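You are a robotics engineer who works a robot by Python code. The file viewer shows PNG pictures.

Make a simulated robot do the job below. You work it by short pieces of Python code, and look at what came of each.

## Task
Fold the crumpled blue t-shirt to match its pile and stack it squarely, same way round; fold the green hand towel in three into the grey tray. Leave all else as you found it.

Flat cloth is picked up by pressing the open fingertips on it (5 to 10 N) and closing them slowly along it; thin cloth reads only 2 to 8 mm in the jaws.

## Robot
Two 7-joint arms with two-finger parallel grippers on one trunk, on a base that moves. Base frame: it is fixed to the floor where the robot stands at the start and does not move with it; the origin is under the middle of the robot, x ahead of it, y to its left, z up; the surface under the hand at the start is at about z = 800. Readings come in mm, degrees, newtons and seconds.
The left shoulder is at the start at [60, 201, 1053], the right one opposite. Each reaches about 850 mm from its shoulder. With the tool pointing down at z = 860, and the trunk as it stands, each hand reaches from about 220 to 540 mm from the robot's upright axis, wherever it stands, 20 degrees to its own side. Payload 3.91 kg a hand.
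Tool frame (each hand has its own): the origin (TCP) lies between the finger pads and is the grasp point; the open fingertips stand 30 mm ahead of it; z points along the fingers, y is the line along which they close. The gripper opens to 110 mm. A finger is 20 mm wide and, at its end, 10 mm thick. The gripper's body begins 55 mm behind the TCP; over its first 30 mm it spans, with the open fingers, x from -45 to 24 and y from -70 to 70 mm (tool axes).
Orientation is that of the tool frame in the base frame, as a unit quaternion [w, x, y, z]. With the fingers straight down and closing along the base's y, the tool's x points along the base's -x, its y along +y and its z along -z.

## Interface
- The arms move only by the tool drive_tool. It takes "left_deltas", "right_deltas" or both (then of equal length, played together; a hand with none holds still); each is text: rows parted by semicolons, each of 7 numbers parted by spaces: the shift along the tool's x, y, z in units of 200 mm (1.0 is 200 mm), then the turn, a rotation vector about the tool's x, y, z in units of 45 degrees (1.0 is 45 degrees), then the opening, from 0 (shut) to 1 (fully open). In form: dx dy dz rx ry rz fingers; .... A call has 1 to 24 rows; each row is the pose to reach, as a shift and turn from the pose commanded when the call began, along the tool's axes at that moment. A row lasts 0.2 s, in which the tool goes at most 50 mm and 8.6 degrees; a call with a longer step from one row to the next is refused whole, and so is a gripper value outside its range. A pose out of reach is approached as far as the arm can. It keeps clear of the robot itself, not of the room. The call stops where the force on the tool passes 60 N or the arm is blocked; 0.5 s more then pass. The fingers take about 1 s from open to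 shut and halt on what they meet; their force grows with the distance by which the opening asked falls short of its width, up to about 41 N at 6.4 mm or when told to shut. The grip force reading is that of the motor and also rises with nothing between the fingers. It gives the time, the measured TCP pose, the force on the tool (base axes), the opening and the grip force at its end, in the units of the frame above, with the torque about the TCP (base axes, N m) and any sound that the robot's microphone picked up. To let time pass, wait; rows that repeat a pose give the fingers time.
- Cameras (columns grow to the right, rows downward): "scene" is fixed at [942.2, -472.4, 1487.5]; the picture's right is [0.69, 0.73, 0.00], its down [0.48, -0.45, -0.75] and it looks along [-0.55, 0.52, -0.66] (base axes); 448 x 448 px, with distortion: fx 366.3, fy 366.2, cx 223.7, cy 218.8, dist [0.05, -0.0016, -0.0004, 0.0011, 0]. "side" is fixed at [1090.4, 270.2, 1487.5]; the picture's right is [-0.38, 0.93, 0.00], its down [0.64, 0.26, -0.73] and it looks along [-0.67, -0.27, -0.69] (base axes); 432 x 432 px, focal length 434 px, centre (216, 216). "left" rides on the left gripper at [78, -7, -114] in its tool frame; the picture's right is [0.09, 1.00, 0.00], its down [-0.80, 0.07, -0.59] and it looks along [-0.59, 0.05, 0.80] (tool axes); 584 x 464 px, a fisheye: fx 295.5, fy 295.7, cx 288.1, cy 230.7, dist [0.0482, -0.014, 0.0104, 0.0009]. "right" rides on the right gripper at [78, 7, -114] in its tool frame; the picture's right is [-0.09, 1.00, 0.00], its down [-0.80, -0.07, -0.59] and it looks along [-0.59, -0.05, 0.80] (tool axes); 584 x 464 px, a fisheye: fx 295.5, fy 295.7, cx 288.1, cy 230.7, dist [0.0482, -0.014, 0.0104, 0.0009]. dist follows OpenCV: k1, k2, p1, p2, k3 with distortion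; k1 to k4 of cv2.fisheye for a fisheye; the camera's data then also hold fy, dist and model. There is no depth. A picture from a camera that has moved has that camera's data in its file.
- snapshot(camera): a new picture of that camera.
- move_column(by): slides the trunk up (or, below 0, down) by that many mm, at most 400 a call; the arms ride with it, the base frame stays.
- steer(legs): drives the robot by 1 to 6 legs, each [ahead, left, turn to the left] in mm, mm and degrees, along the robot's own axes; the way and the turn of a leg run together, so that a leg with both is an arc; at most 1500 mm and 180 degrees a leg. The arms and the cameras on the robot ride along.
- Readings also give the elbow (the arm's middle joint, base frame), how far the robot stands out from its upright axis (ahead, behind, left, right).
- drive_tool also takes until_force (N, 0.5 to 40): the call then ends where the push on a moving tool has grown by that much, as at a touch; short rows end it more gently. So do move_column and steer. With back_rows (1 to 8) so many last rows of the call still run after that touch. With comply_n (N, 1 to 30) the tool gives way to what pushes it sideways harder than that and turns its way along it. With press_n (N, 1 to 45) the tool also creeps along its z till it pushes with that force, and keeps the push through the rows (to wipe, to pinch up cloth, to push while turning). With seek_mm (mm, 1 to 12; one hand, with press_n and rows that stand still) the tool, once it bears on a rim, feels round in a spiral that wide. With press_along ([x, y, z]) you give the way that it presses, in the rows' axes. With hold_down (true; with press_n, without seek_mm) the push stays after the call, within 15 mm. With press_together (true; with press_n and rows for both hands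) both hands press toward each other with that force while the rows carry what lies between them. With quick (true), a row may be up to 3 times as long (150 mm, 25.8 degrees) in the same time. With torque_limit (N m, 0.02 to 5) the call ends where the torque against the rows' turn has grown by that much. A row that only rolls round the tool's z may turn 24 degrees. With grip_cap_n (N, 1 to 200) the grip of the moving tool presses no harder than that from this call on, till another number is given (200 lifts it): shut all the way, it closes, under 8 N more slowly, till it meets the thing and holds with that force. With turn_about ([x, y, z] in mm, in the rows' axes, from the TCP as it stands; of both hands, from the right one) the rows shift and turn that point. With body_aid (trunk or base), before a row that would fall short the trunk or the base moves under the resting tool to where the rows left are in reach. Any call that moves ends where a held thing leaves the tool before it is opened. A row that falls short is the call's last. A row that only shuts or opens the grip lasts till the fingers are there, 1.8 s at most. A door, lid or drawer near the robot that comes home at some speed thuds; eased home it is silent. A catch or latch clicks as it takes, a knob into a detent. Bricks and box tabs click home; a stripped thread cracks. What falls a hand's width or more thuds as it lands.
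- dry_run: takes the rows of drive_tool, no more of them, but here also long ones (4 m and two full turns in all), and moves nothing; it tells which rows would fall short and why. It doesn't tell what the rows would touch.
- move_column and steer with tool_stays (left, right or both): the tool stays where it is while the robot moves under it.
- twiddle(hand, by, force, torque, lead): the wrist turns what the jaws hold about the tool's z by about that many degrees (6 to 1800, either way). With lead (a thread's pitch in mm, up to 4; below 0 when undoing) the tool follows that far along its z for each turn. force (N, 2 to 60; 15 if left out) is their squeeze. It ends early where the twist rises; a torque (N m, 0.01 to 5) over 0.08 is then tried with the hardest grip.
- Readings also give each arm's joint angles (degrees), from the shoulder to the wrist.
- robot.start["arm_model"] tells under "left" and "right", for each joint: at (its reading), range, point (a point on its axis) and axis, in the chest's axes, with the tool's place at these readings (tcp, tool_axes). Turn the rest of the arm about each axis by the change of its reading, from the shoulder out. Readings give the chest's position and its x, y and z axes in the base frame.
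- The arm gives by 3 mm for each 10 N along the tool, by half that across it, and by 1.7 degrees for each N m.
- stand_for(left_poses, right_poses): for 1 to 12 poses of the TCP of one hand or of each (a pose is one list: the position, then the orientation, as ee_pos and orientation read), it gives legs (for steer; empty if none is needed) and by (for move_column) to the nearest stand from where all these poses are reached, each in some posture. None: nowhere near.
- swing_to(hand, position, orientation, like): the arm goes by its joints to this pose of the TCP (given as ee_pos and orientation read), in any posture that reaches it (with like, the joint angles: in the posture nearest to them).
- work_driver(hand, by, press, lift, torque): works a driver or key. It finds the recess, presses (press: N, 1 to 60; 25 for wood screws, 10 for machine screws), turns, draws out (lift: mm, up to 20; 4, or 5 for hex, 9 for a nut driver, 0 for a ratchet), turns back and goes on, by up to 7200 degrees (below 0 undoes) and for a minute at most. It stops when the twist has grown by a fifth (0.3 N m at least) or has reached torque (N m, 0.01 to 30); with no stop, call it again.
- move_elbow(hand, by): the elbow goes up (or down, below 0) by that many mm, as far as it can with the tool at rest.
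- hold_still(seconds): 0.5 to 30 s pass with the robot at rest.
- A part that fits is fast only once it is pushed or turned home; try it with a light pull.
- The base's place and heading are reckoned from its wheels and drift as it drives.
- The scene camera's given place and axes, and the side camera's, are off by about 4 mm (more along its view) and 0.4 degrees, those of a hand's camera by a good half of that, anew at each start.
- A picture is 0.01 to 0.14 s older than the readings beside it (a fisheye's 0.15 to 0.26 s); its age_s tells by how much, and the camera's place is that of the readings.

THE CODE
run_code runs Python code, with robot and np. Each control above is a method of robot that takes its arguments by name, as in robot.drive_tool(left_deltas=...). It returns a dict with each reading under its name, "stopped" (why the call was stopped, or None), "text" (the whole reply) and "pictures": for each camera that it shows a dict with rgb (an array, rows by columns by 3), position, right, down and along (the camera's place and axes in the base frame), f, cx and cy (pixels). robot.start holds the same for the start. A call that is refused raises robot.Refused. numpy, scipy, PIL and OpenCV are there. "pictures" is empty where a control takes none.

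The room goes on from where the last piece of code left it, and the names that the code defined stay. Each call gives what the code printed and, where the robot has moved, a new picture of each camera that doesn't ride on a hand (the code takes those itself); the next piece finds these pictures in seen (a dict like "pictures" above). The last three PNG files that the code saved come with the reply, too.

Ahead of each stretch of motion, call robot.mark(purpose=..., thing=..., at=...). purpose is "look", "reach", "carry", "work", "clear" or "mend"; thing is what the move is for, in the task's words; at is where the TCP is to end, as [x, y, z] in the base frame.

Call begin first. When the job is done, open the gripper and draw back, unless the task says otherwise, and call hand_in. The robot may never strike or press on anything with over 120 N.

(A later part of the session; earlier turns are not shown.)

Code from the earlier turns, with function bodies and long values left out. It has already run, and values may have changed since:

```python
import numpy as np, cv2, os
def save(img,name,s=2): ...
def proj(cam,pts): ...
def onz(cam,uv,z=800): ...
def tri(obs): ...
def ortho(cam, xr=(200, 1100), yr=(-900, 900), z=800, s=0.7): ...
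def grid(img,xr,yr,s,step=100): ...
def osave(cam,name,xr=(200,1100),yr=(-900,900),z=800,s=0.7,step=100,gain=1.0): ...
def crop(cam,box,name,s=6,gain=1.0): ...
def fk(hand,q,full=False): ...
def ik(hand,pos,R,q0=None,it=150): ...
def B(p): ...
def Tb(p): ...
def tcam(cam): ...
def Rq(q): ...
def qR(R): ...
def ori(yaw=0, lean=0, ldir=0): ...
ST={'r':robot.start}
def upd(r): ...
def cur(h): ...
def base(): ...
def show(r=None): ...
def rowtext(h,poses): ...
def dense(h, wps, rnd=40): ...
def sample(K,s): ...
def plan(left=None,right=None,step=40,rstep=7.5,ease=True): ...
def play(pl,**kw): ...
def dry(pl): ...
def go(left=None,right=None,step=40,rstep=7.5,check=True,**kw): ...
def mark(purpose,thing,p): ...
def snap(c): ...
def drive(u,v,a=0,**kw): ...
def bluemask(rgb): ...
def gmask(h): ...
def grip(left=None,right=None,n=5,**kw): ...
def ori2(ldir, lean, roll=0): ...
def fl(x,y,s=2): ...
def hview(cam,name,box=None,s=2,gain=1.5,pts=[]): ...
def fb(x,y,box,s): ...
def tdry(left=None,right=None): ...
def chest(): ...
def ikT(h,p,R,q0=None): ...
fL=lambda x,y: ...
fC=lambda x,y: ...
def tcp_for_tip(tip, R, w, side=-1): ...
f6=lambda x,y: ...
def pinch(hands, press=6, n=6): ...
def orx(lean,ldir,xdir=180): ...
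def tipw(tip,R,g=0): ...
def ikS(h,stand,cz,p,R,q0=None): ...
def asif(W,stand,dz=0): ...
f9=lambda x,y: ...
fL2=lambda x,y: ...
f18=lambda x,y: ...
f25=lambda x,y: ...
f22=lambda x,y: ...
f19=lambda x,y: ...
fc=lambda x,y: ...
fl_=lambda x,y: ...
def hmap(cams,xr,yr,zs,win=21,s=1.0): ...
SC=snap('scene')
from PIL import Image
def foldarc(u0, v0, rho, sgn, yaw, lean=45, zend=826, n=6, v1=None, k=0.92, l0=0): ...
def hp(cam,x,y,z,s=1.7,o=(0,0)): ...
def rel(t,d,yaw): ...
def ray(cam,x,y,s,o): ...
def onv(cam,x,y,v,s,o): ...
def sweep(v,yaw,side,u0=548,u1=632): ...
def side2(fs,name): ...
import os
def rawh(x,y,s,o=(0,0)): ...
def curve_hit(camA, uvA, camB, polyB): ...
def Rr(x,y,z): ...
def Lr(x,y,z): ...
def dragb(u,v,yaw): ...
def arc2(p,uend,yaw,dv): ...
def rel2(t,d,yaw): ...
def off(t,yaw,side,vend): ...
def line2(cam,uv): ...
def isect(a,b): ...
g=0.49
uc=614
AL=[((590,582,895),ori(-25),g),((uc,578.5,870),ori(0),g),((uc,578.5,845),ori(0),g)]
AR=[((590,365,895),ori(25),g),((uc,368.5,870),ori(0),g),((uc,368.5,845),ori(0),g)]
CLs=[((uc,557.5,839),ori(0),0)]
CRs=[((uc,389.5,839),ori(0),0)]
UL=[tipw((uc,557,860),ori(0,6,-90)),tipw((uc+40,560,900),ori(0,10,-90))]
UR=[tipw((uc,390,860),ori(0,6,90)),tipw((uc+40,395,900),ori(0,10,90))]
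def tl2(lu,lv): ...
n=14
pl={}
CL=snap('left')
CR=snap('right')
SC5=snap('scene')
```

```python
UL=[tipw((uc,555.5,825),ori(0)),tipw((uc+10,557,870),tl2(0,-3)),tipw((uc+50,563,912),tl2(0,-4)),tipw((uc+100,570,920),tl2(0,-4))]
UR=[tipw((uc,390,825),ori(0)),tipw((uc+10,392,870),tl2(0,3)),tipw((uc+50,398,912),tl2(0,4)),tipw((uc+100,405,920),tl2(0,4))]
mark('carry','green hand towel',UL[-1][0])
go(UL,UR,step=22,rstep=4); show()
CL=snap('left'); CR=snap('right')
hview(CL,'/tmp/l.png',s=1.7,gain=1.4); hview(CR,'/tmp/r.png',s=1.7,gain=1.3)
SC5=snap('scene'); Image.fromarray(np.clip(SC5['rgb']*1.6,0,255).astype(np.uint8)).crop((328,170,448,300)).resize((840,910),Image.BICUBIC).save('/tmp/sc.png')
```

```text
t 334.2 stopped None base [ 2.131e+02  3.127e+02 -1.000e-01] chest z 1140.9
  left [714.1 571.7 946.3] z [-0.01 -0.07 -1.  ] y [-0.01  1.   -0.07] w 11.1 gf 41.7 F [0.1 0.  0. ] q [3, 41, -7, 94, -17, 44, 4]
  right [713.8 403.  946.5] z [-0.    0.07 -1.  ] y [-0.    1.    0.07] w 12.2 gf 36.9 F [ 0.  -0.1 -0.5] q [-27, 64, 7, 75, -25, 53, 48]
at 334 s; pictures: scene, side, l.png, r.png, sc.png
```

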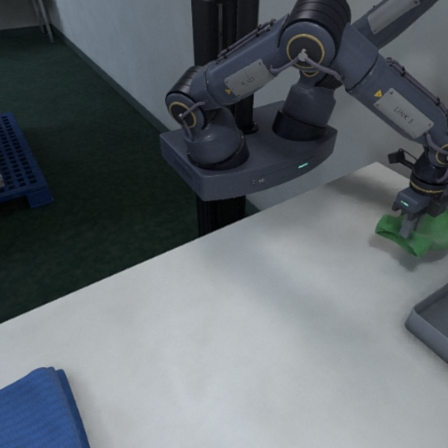

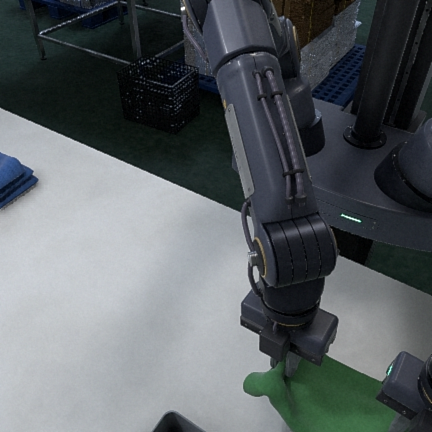

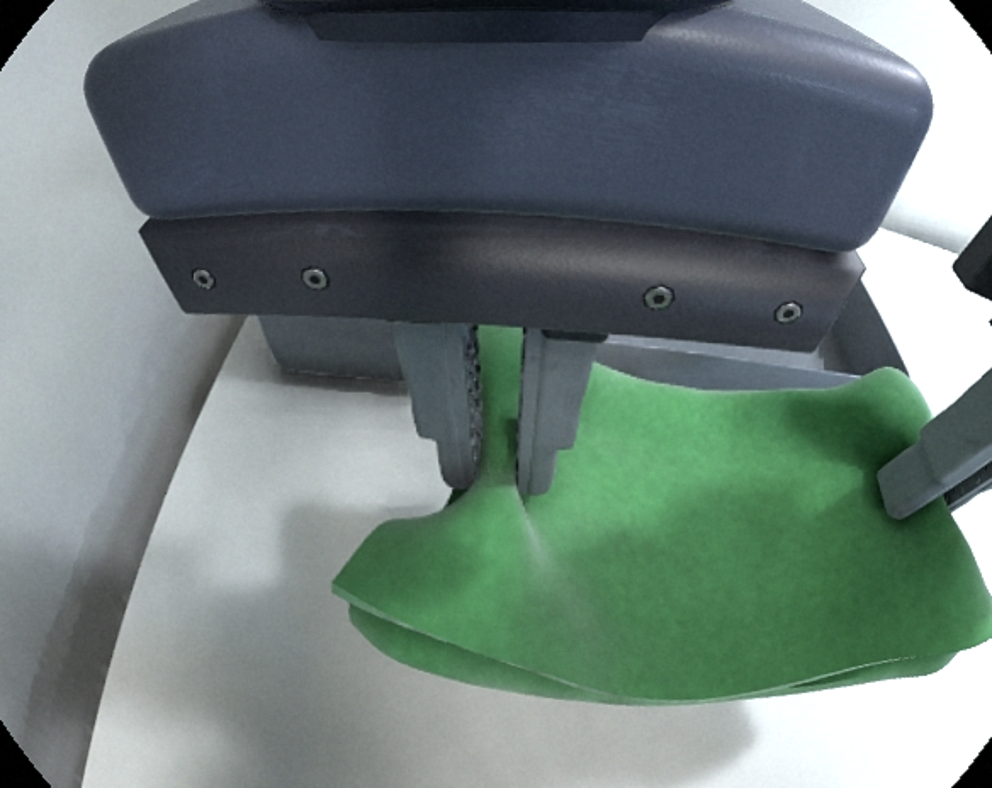

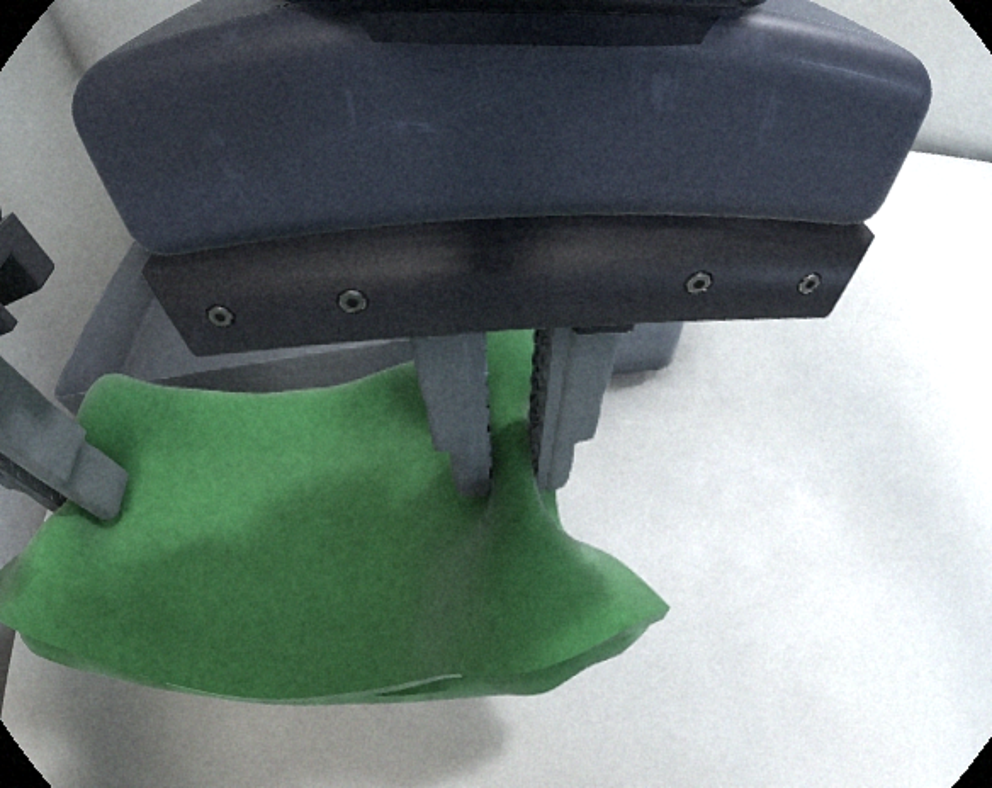

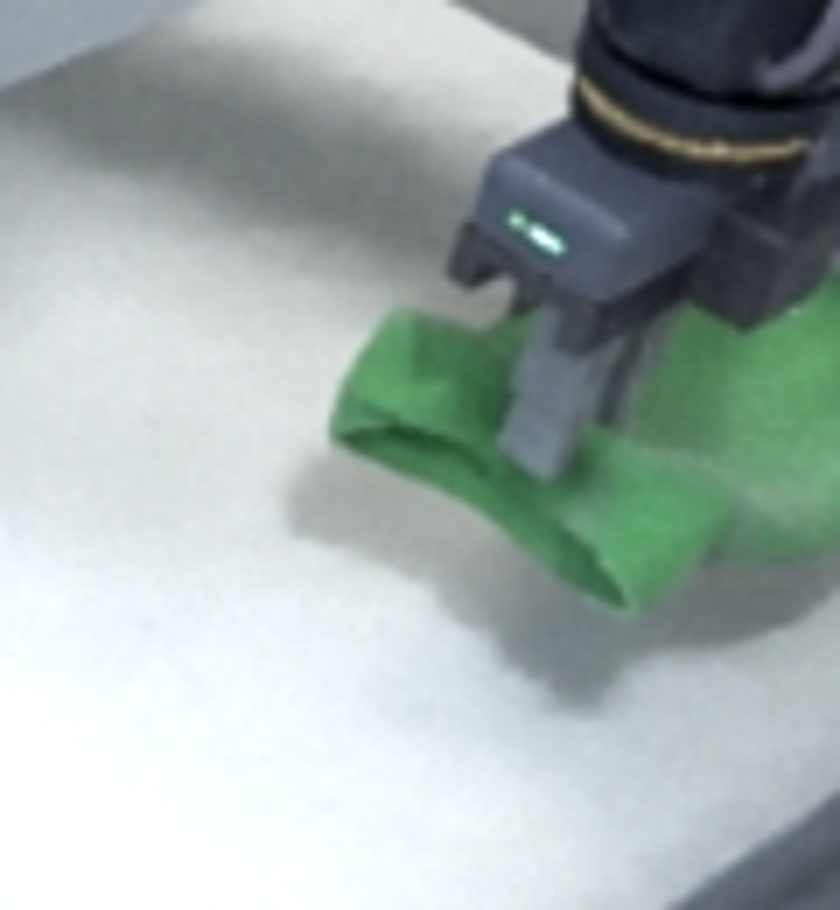

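```python
mark('carry','green hand towel',(932,589,945))
drive(290,312.7,0); show()
if ST['r']['stopped'] is None:
    TL=[tipw((850,578,926),tl2(3,-4)),tipw((931,587,915),tl2(7,-4))]
    TR=[tipw((851,413,926),tl2(3,4)),tipw((933,422,915),tl2(7,4))]
    DL=[tipw((931,588,860),tl2(7,-3)),tipw((931,589,812),tl2(7,0)),tipw((931,610,812),tl2(7,0),0.5)]; DR=[tipw((933,422,860),tl2(7,3)),tipw((933,422,812),tl2(7,0)),tipw((933,401,812),tl2(7,0),0.5)]
    t=dry(plan(TL+DL,TR+DR)); print(t)
    if t.startswith('every'):
        go(TL,TR,step=28,rstep=4); show()
CL=snap('left'); CR=snap('right')
hview(CL,'/tmp/l.png',s=1.7,gain=1.4); hview(CR,'/tmp/r.png',s=1.7,gain=1.3)
```

```text
t 335.9 stopped None base [ 2.913e+02  3.137e+02 -1.000e-01] chest z 1140.9
  left [790.9 572.7 946.3] z [-0.01 -0.07 -1.  ] y [-0.01  1.   -0.07] w 11.1 gf 41.1 F [ 0.3 -0.  -0.1] q [3, 41, -7, 94, -17, 44, 4]
  right [791.5 403.7 946.4] z [-0.    0.07 -1.  ] y [-0.    1.    0.07] w 12.2 gf 37.6 F [-0.4 -0.4 -0.7] q [-27, 64, 7, 74, -25, 53, 48]
every row is in reach
t 338.3 stopped None base [ 2.913e+02  3.138e+02 -1.000e-01] chest z 1140.9
  left [927.8 589.9 945.3] z [ 0.12 -0.07 -0.99] y [ 0.    1.   -0.07] w 11.1 gf 41.8 F [ 0.1 -0.2 -0.1] q [6, 56, -4, 62, -14, 53, -2]
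  right [929.6 420.2 945.5] z [ 0.12  0.07 -0.99] y [-0.01  1.    0.07] w 12.0 gf 37.3 F [ 0.1  0.  -0.7] q [-25, 82, 6, 33, -25, 67, 35]
at 338 s; pictures: scene, side, l.png, r.png
```

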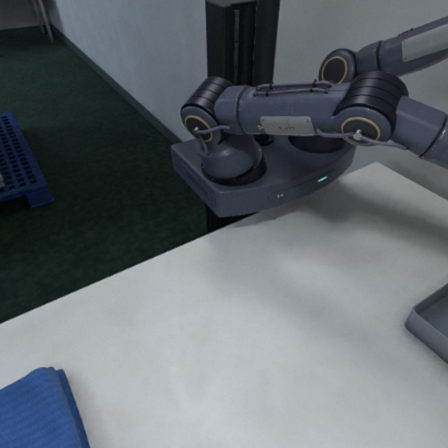

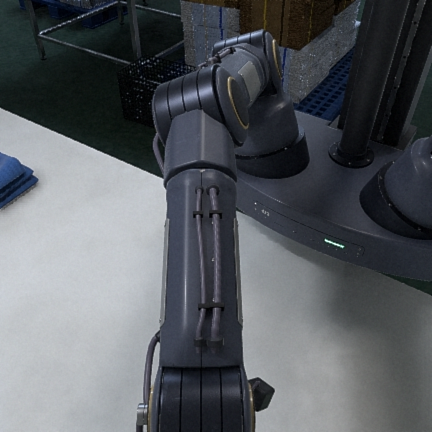

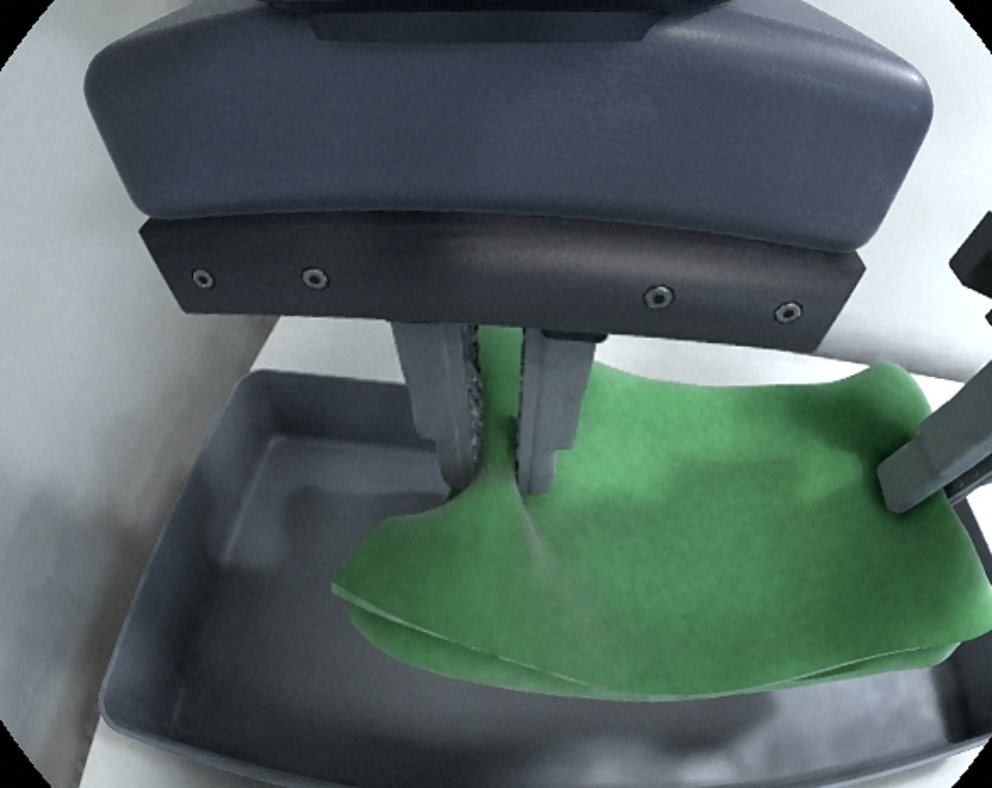

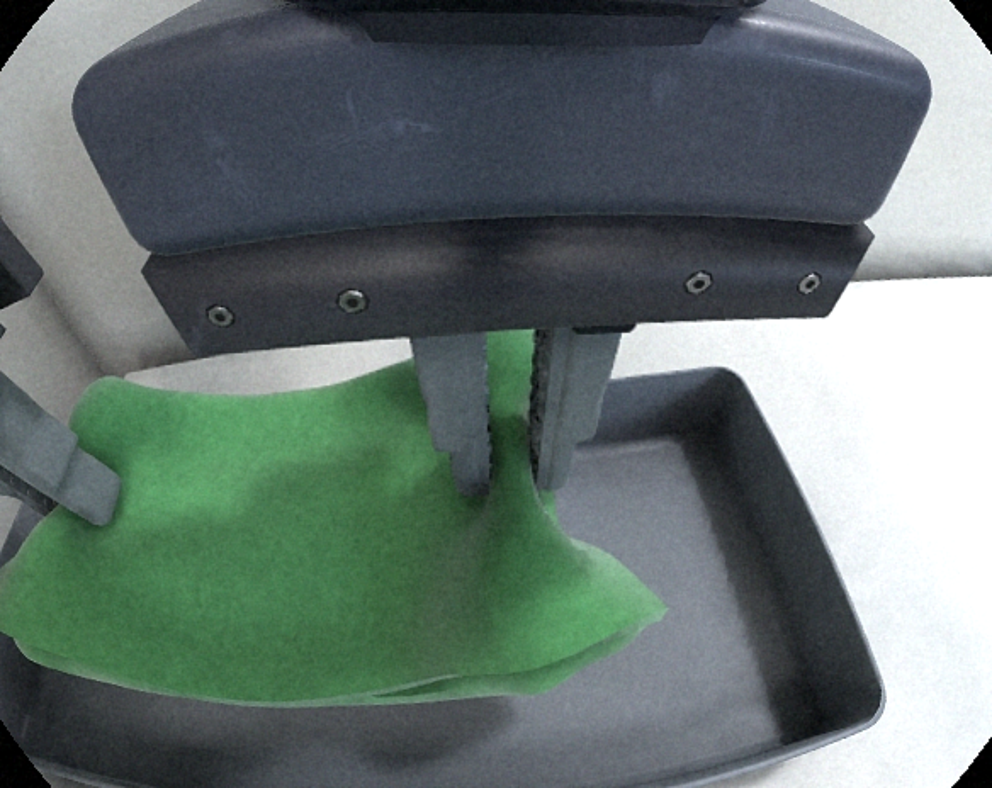

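```python
for z in (853,857):
    print(z,'L far',hp(CL,330,374,z),'L side',hp(CL,155,540,z),'L near',hp(CL,250,770,z),hp(CL,930,763,z))
    print(z,'R far',hp(CR,660,374,z),'R side',hp(CR,820,530,z),'R near',hp(CR,760,765,z),hp(CR,60,778,z))
print('floor',hp(CL,340,445,804),hp(CL,215,570,804),hp(CR,630,440,804),hp(CR,745,580,804))
```

```text
853 L far [1022.7  687.5  853. ] L side [907.2 740.4 853. ] L near [826.4 664.9 853. ] [829.9 384.7 853. ]
853 R far [1026.4  331.4  853. ] R side [917.8 282.8 853. ] R near [829.2 342.8 853. ] [821.9 634.  853. ]
857 L far [1018.9  685.6  857. ] L side [905.7 737.4 857. ] L near [826.6 663.4 857. ] [830. 389. 857.]
857 R far [1022.6  333.2  857. ] R side [916.2 285.5 857. ] R near [829.4 344.3 857. ] [822.2 629.6 857. ]
floor [1010.7  686.1  804. ] [916.6 732.6 804. ] [1020.2  345.   804. ] [919.1 304.9 804. ]
at 338 s; pictures: none, as the robot has not moved
```

```python
DL=[tipw((923,592,875),tl2(6,-3)),tipw((922.5,594,835),tl2(5,-1)),tipw((922.5,594.5,816),tl2(4,0))]
DR=[tipw((926,426,875),tl2(6,3)),tipw((925.5,427.5,835),tl2(5,1)),tipw((925.5,427.5,816),tl2(4,0))]
tdry(DL+[tipw((922.5,616,811),tl2(4,0),0.5),tipw((915,618,900),tl2(6,0),0.6)],DR+[tipw((925.5,406,811),tl2(4,0),0.5),tipw((915,404,900),tl2(6,0),0.6)])
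mark('carry','green hand towel',DL[-1][0])
go(DL,DR,step=14,rstep=4); show()
CL=snap('left'); CR=snap('right')
hview(CL,'/tmp/l.png',s=1.7,gain=1.4); hview(CR,'/tmp/r.png',s=1.7,gain=1.3)
```

```text
every row is in reach
t 340.5 stopped None base [ 2.913e+02  3.138e+02 -1.000e-01] chest z 1141.0
  left [920.6 594.2 846.9] z [ 0.08 -0.   -1.  ] y [-0.  1. -0.] w 11.1 gf 40.4 F [0.2 0.  1.6] q [7, 67, -8, 60, -16, 46, 0]
  right [923.3 428.7 846.4] z [ 0.07  0.   -1.  ] y [-0.  1.  0.] w 12.0 gf 36.4 F [ 0.  -0.6  2.5] q [-25, 99, 4, 17, -26, 70, 34]
at 341 s; pictures: scene, side, l.png, r.png
```

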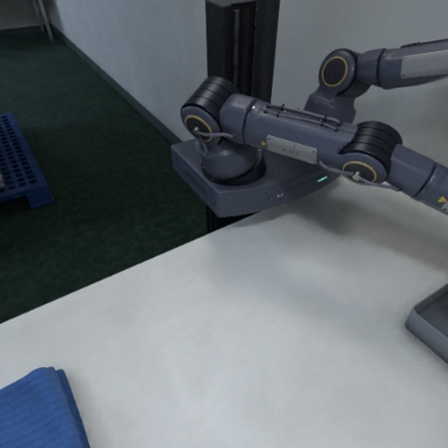

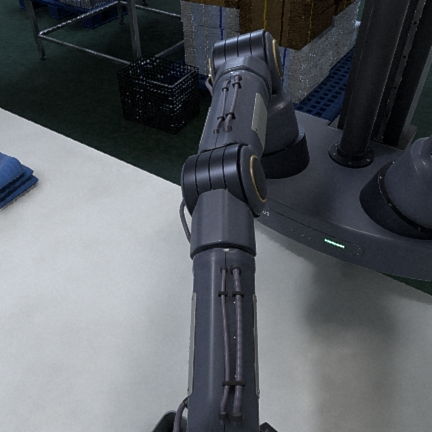

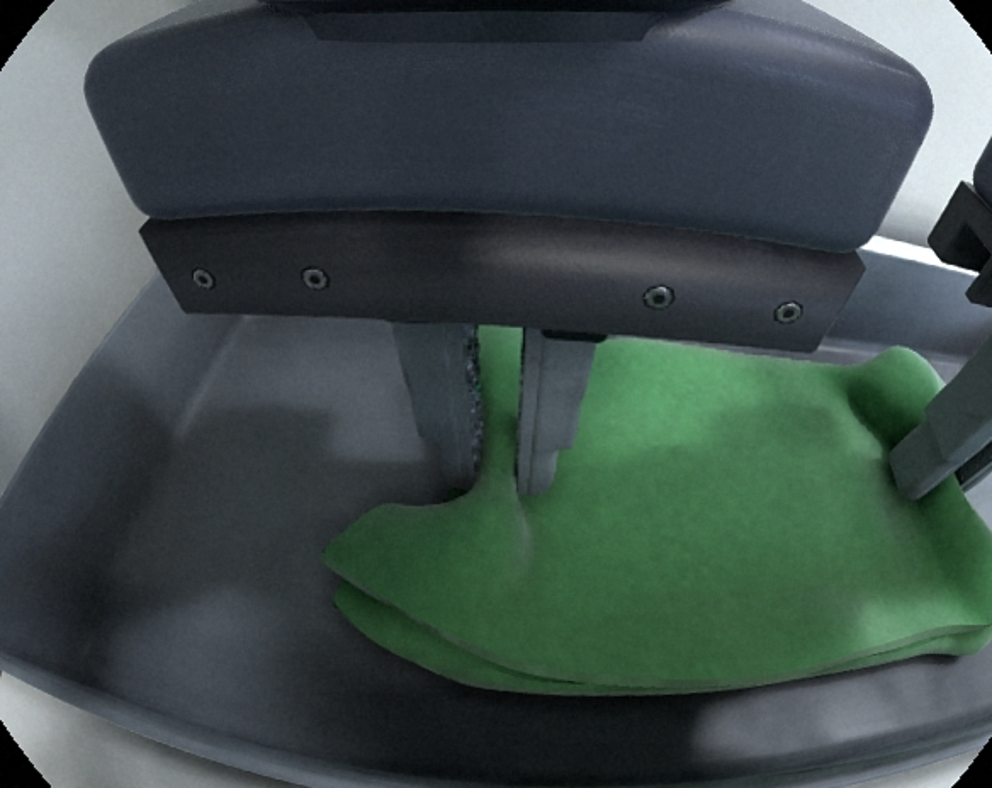

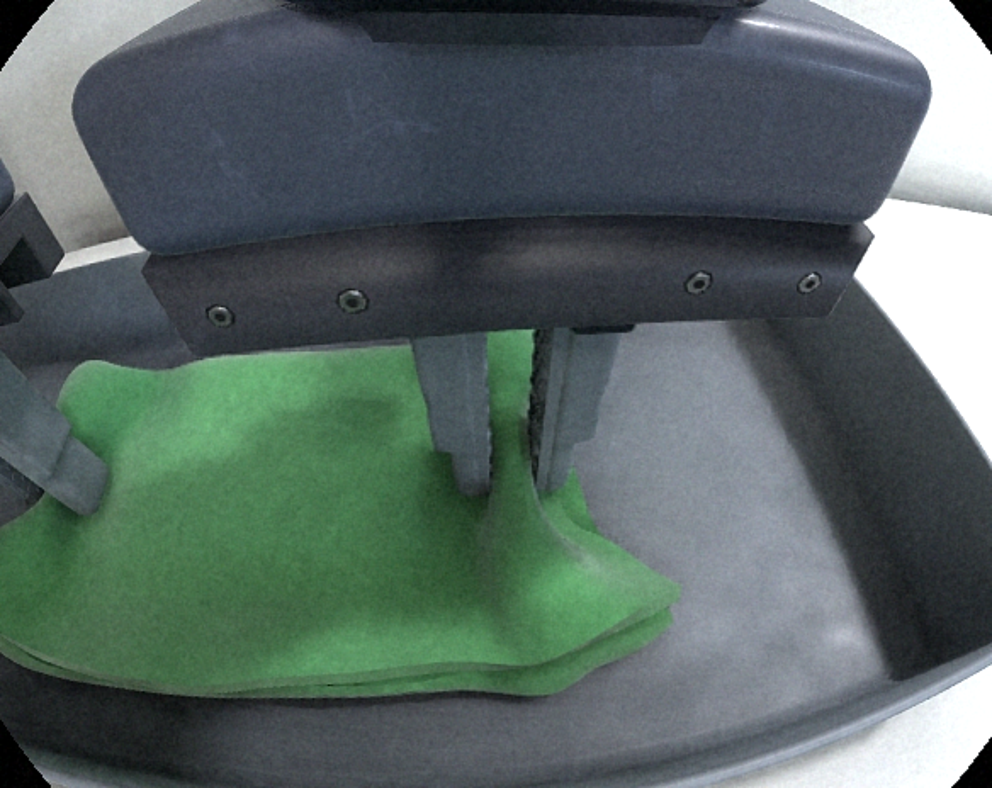

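```python
n=11; pl={}
for h,s in (('left',1),('right',-1)):
    p,R=cur(h); pl[h]=[(p+[0,s*22*min(1,max(0,i-1)/n),0],R,0.11+(0.51-0.11)*min(1,i/n)) for i in range(1,n+3)]
mark('clear','green hand towel',pl['left'][-1][0])
r=play(pl,press_n=3); show()
CL=snap('left'); CR=snap('right')
hview(CL,'/tmp/l.png',s=1.7,gain=1.5); hview(CR,'/tmp/r.png',s=1.7,gain=1.4)
```

```text
t 348.6 stopped None base [ 2.913e+02  3.137e+02 -1.000e-01] chest z 1140.9
  left [920.9 616.2 844.5] z [ 0.08 -0.   -1.  ] y [-0.  1. -0.] w 56.4 gf 0.1 F [-0.3 -0.2  2.1] q [10, 67, -7, 58, -16, 47, -2]
  right [922.8 405.7 844.1] z [ 0.07  0.   -1.  ] y [0.01 1.   0.  ] w 55.6 gf 0.0 F [-0.4 -0.1  2.4] q [-23, 94, 3, 27, -26, 65, 35]
at 349 s; pictures: scene, side, l.png, r.png
```

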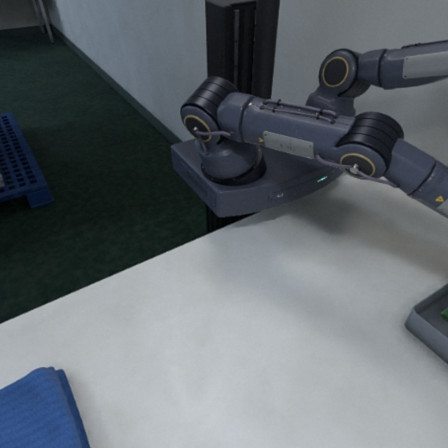

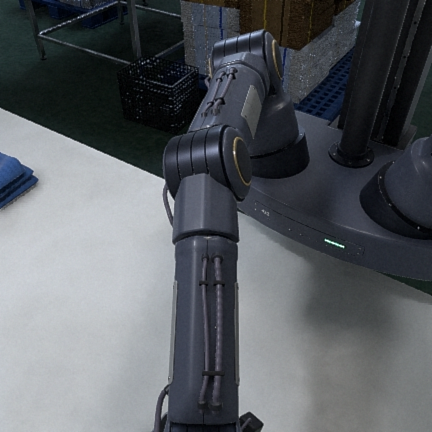

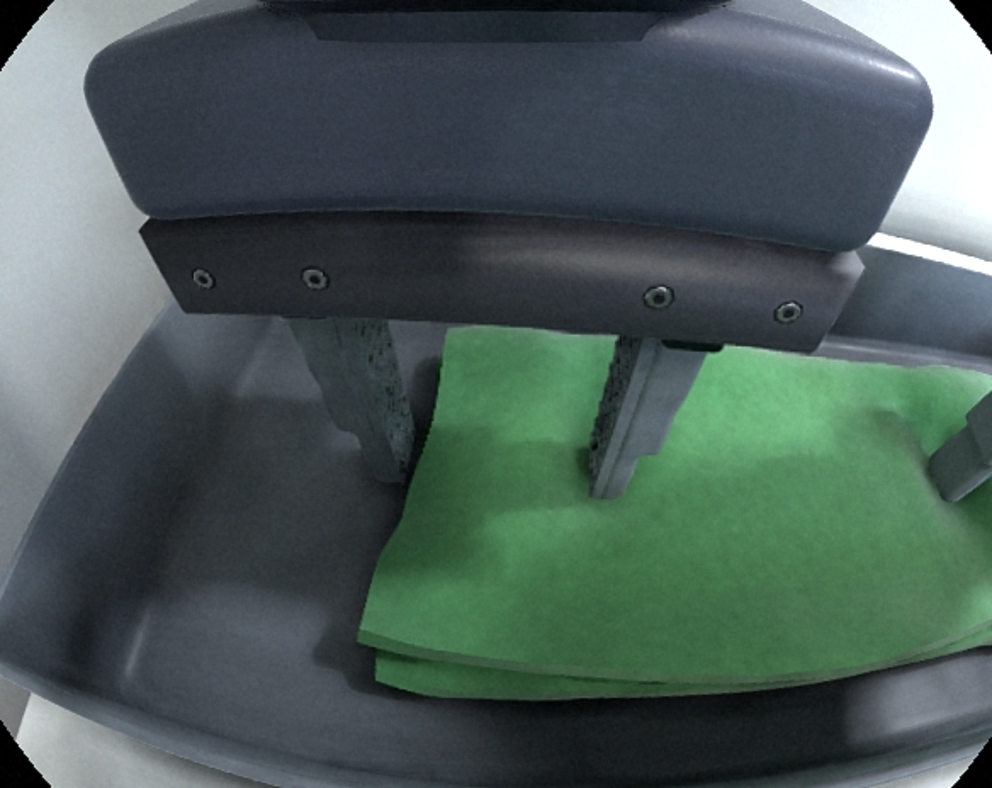

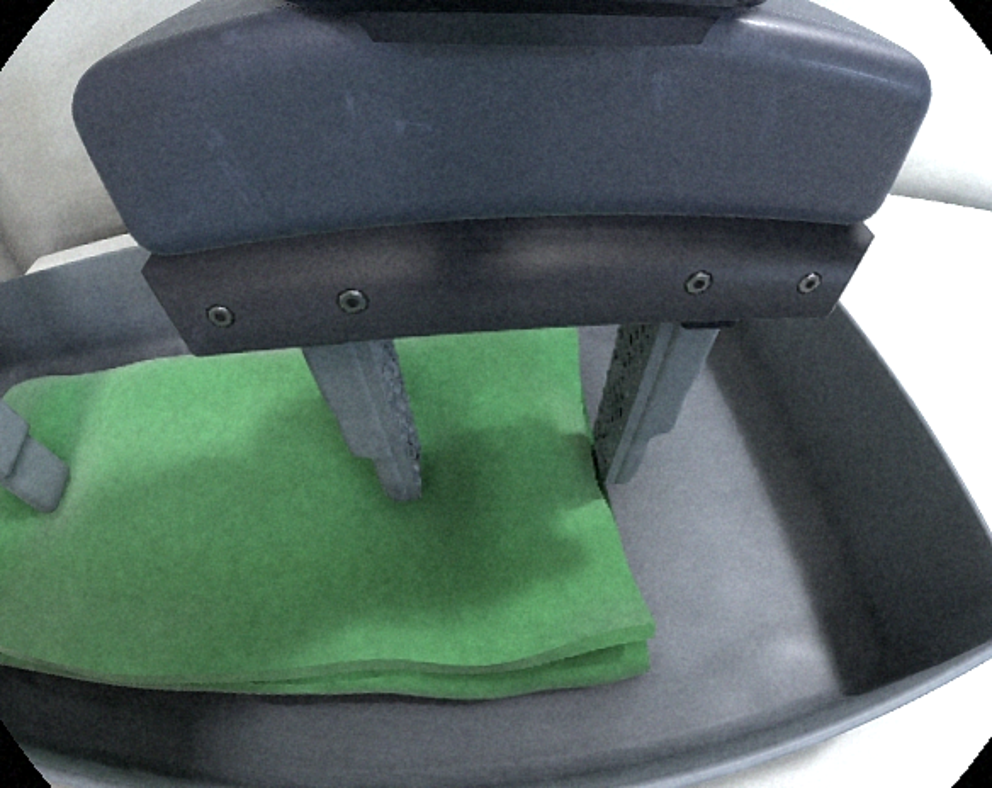

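```python
WL=[((920,617,880),tl2(5,0),0.6),((905,620,960),tl2(6,0),1.0)]; WR=[((922,405,880),tl2(5,0),0.6),((907,402,960),tl2(6,0),1.0)]
mark('clear','green hand towel',WL[-1][0])
go(WL,WR,step=30); show()
CL=snap('left'); CR=snap('right')
hview(CL,'/tmp/l.png',box=(100,170,584,464),s=2.2,gain=1.5); hview(CR,'/tmp/r.png',box=(0,170,484,464),s=2.2,gain=1.4)
osave(CL,'/tmp/a.png',xr=(790,1060),yr=(500,780),z=814,s=2,step=20,gain=1.5); osave(CR,'/tmp/b.png',xr=(790,1060),yr=(250,530),z=814,s=2,step=20,gain=1.4)
side2(['/tmp/a.png','/tmp/b.png'],'/tmp/o.png'); os.remove('/tmp/a.png'); os.remove('/tmp/b.png')
```

```text
t 350.0 stopped None base [ 2.913e+02  3.138e+02 -1.000e-01] chest z 1140.8
  left [905.  618.6 959.7] z [ 0.1  0.  -1. ] y [-0.  1.  0.] w 110.0 gf 0.1 F [ 0.1 -0.1  0. ] q [5, 52, -8, 67, -16, 53, -2]
  right [907.3 401.8 959.5] z [ 0.1   0.   -0.99] y [-0.  1.  0.] w 109.8 gf 0.1 F [ 0.1 -0.6 -0.4] q [-26, 77, 3, 43, -25, 67, 38]
at 350 s; pictures: scene, side, l.png, r.png, o.png
```

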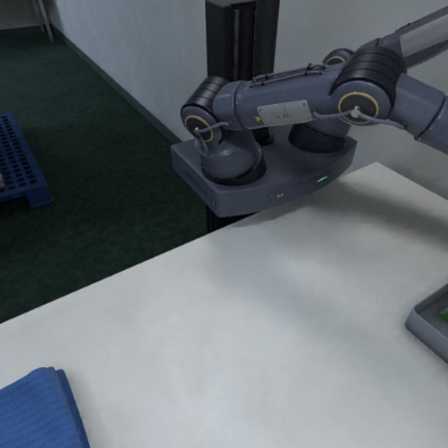

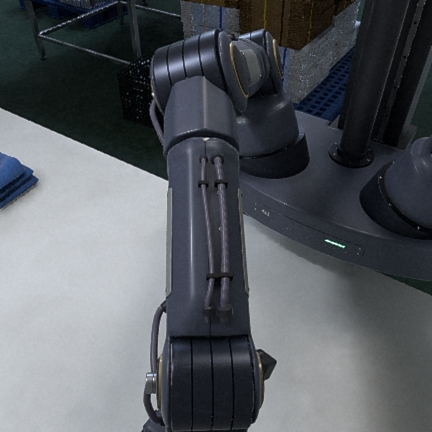

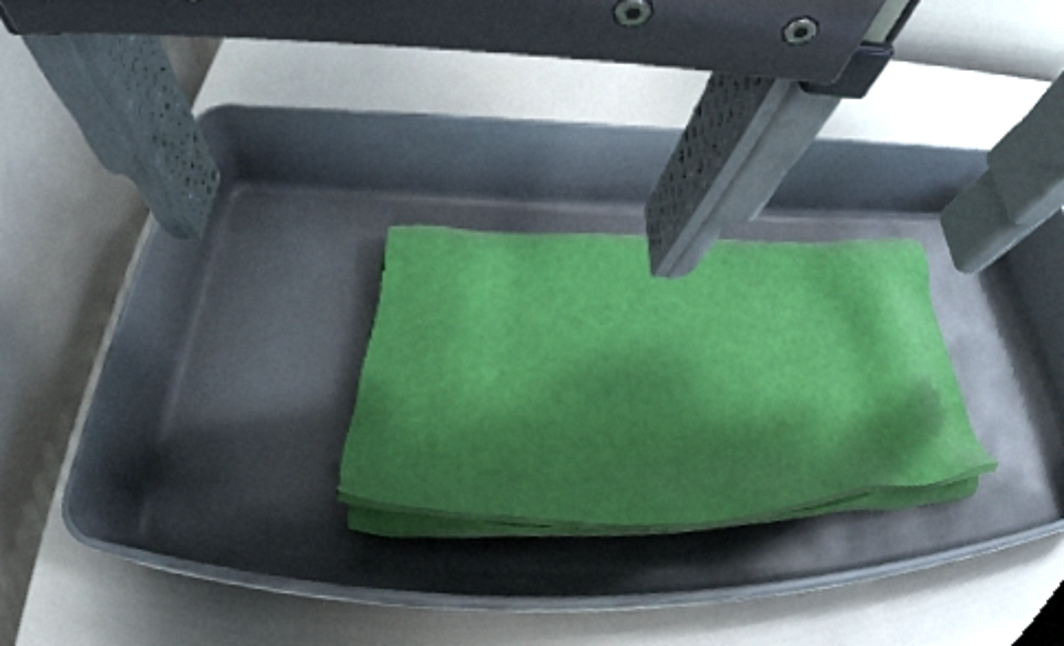

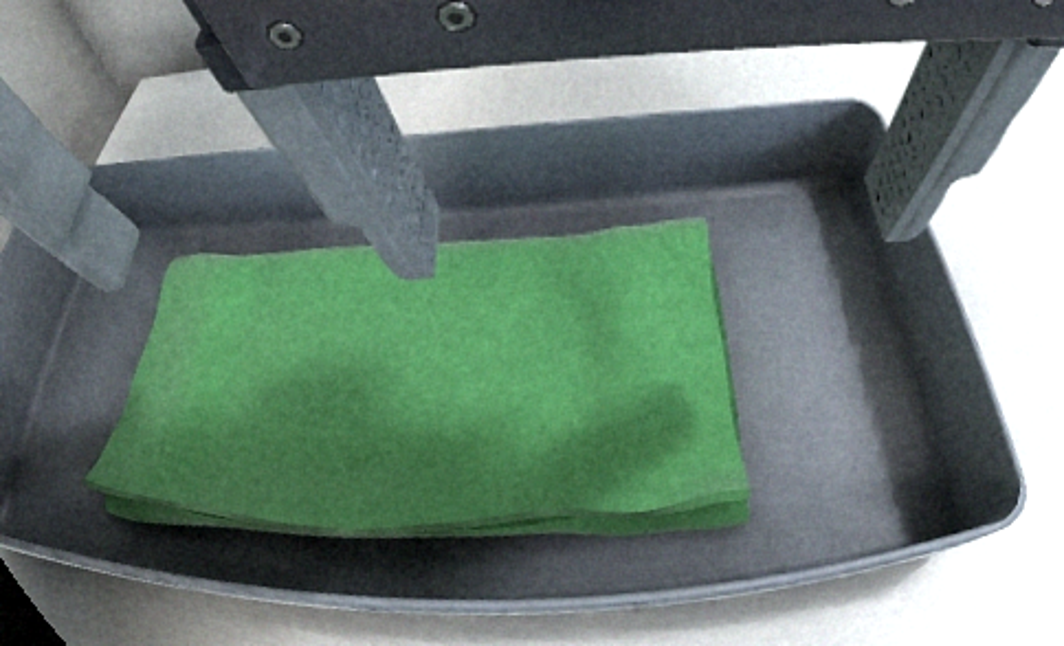

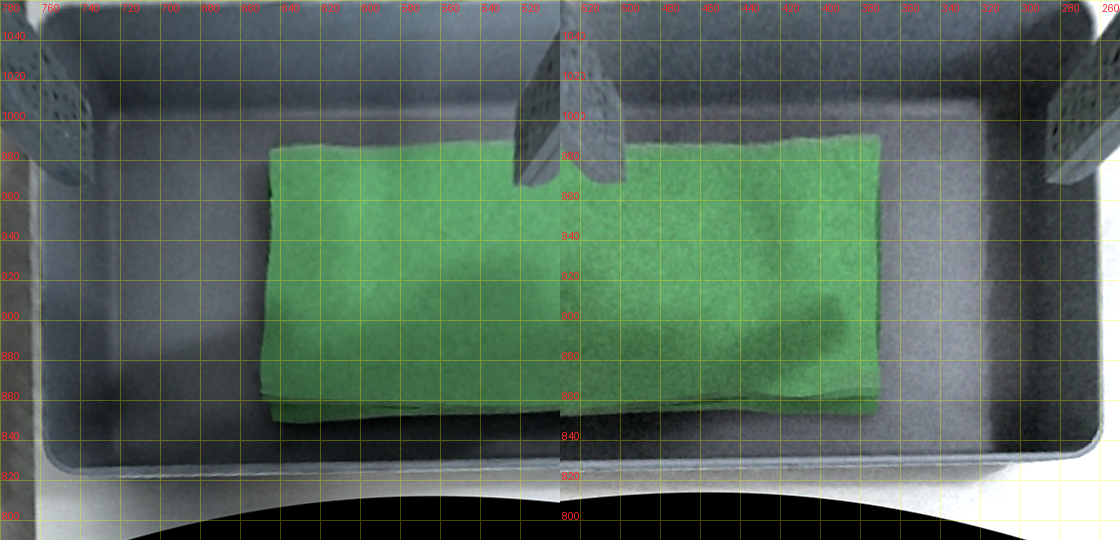

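```python
def T2(a,b): return tri([(CL,rawh(*a,2.2,(100,170))),(CR,rawh(*b,2.2,(0,170)))])
for nm,a,b in [('top hem L',(339,488),(87,481)),('top hem R',(997,464),(748,489)),('fold1 L',(348,526),(107,513)),('fold1 R',(977,492),(748,522)),('fold2 L',(388,228),(172,261)),('fold2 R',(920,241),(706,218))]:
    print(nm,T2(a,b))
```

```text
top hem L (array([860.09760553, 646.89880917, 830.0269116 ]), [1.5, 1.5])
top hem R (array([863.90459343, 372.67106915, 829.46734588]), [0.6, 0.6])
fold1 L (array([849.3478221 , 643.70124327, 816.25437264]), [1.0, 1.0])
fold1 R (array([855.37064602, 371.87328701, 811.93336044]), [1.4, 1.4])
fold2 L (array([978.98183454, 644.61493601, 820.72910133]), [1.0, 1.0])
fold2 R (array([985.09363279, 371.54165449, 824.36988938]), [0.0, 0.0])
at 350 s; pictures: none, as the robot has not moved
```

```python
WL=[((760,590,1040),ori(0,8,0),1.0)]; WR=[((740,330,1040),ori(0,8,0),1.0)]
mark('clear','green hand towel',WL[-1][0])
go(WL,WR,step=40); show()
CL=snap('left'); CR=snap('right'); SCF=snap('scene'); SDF=snap('side')
hview(CL,'/tmp/l.png',s=1.6,gain=1.4)
for n_,c in (('a',SC),('b',SCF)): Image.fromarray(np.clip(c['rgb']*1.3,0,255).astype(np.uint8)).crop((0,270,448,448)).resize((1120,445),Image.BICUBIC).save('/tmp/%s.png'%n_)
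a=Image.open('/tmp/a.png'); b=Image.open('/tmp/b.png'); c=Image.new('RGB',(a.width,a.height*2)); c.paste(a,(0,0)); c.paste(b,(0,a.height)); c.save('/tmp/e.png'); os.remove('/tmp/a.png'); os.remove('/tmp/b.png')
S0=robot.start['pictures']['scene']['rgb']
c=Image.new('RGB',(1200,600)); c.paste(Image.fromarray(S0).resize((600,600),Image.BICUBIC),(0,0)); c.paste(Image.fromarray(SCF['rgb']).resize((600,600),Image.BICUBIC),(600,0)); c.save('/tmp/o.png')
```

```text
t 351.7 stopped None base [ 2.913e+02  3.138e+02 -1.000e-01] chest z 1141.3
  left [ 760.   590.5 1038.8] z [ 0.14 -0.   -0.99] y [ 0.  1. -0.] w 110.0 gf 0.0 F [ 0.2 -0.1  0.3] q [-4, 23, -11, 105, -21, 44, 6]
  right [ 739.4  330.  1039.4] z [ 0.14 -0.   -0.99] y [ 0.  1. -0.] w 109.8 gf 0.1 F [ 0.2 -0.2 -0.5] q [-34, 41, 0, 97, -29, 50, 53]
at 352 s; pictures: scene, side, l.png, e.png, o.png
```

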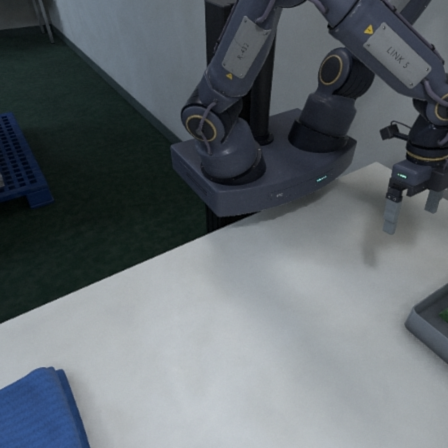

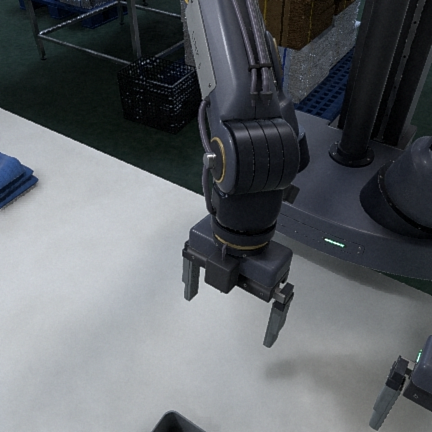

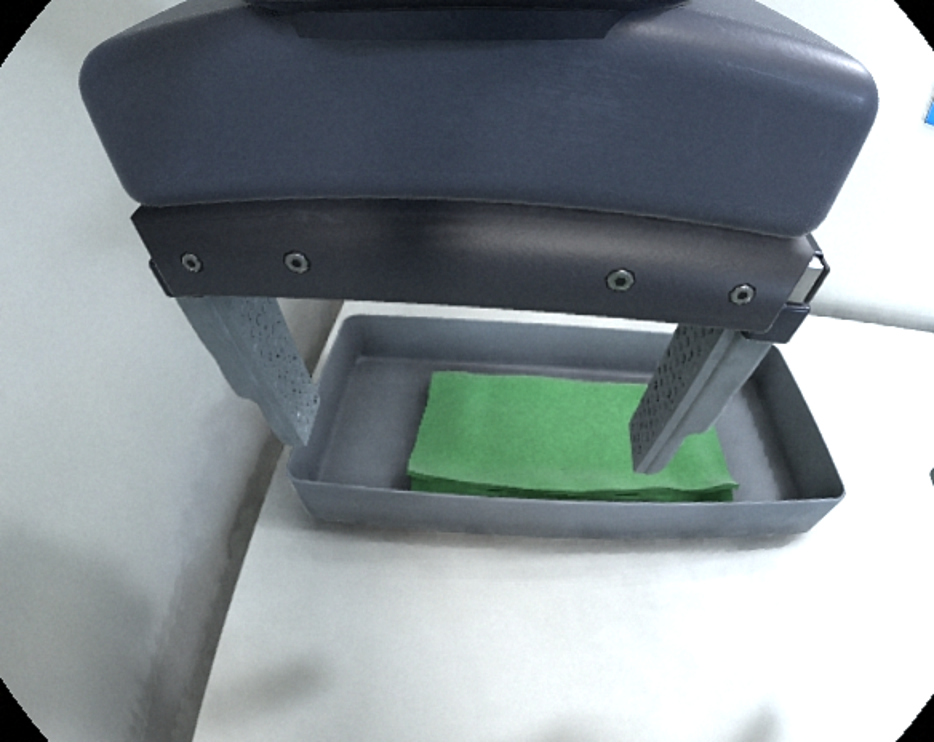

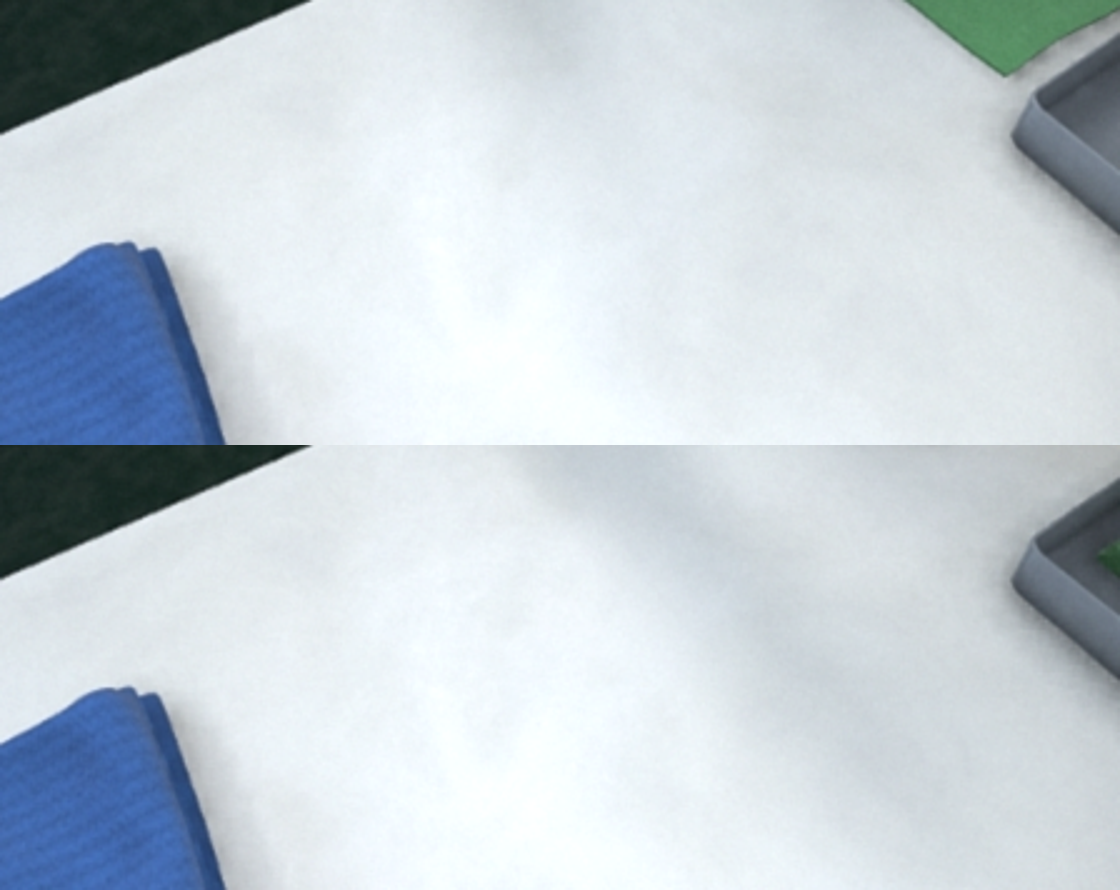

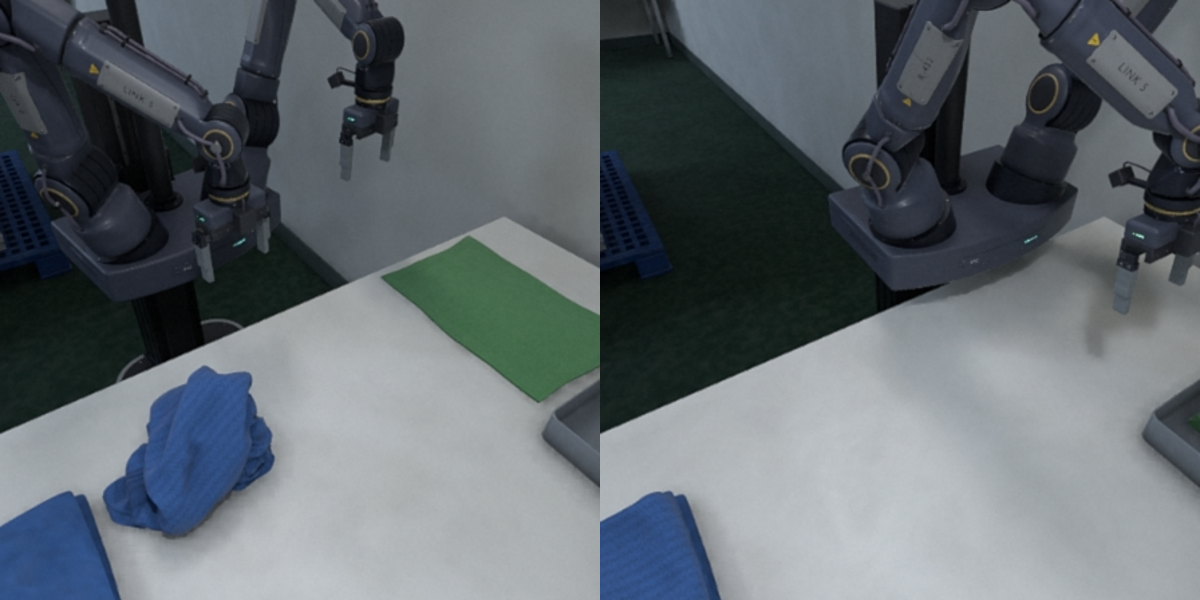

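Request:
hand_in()

```text
Handed in.
```

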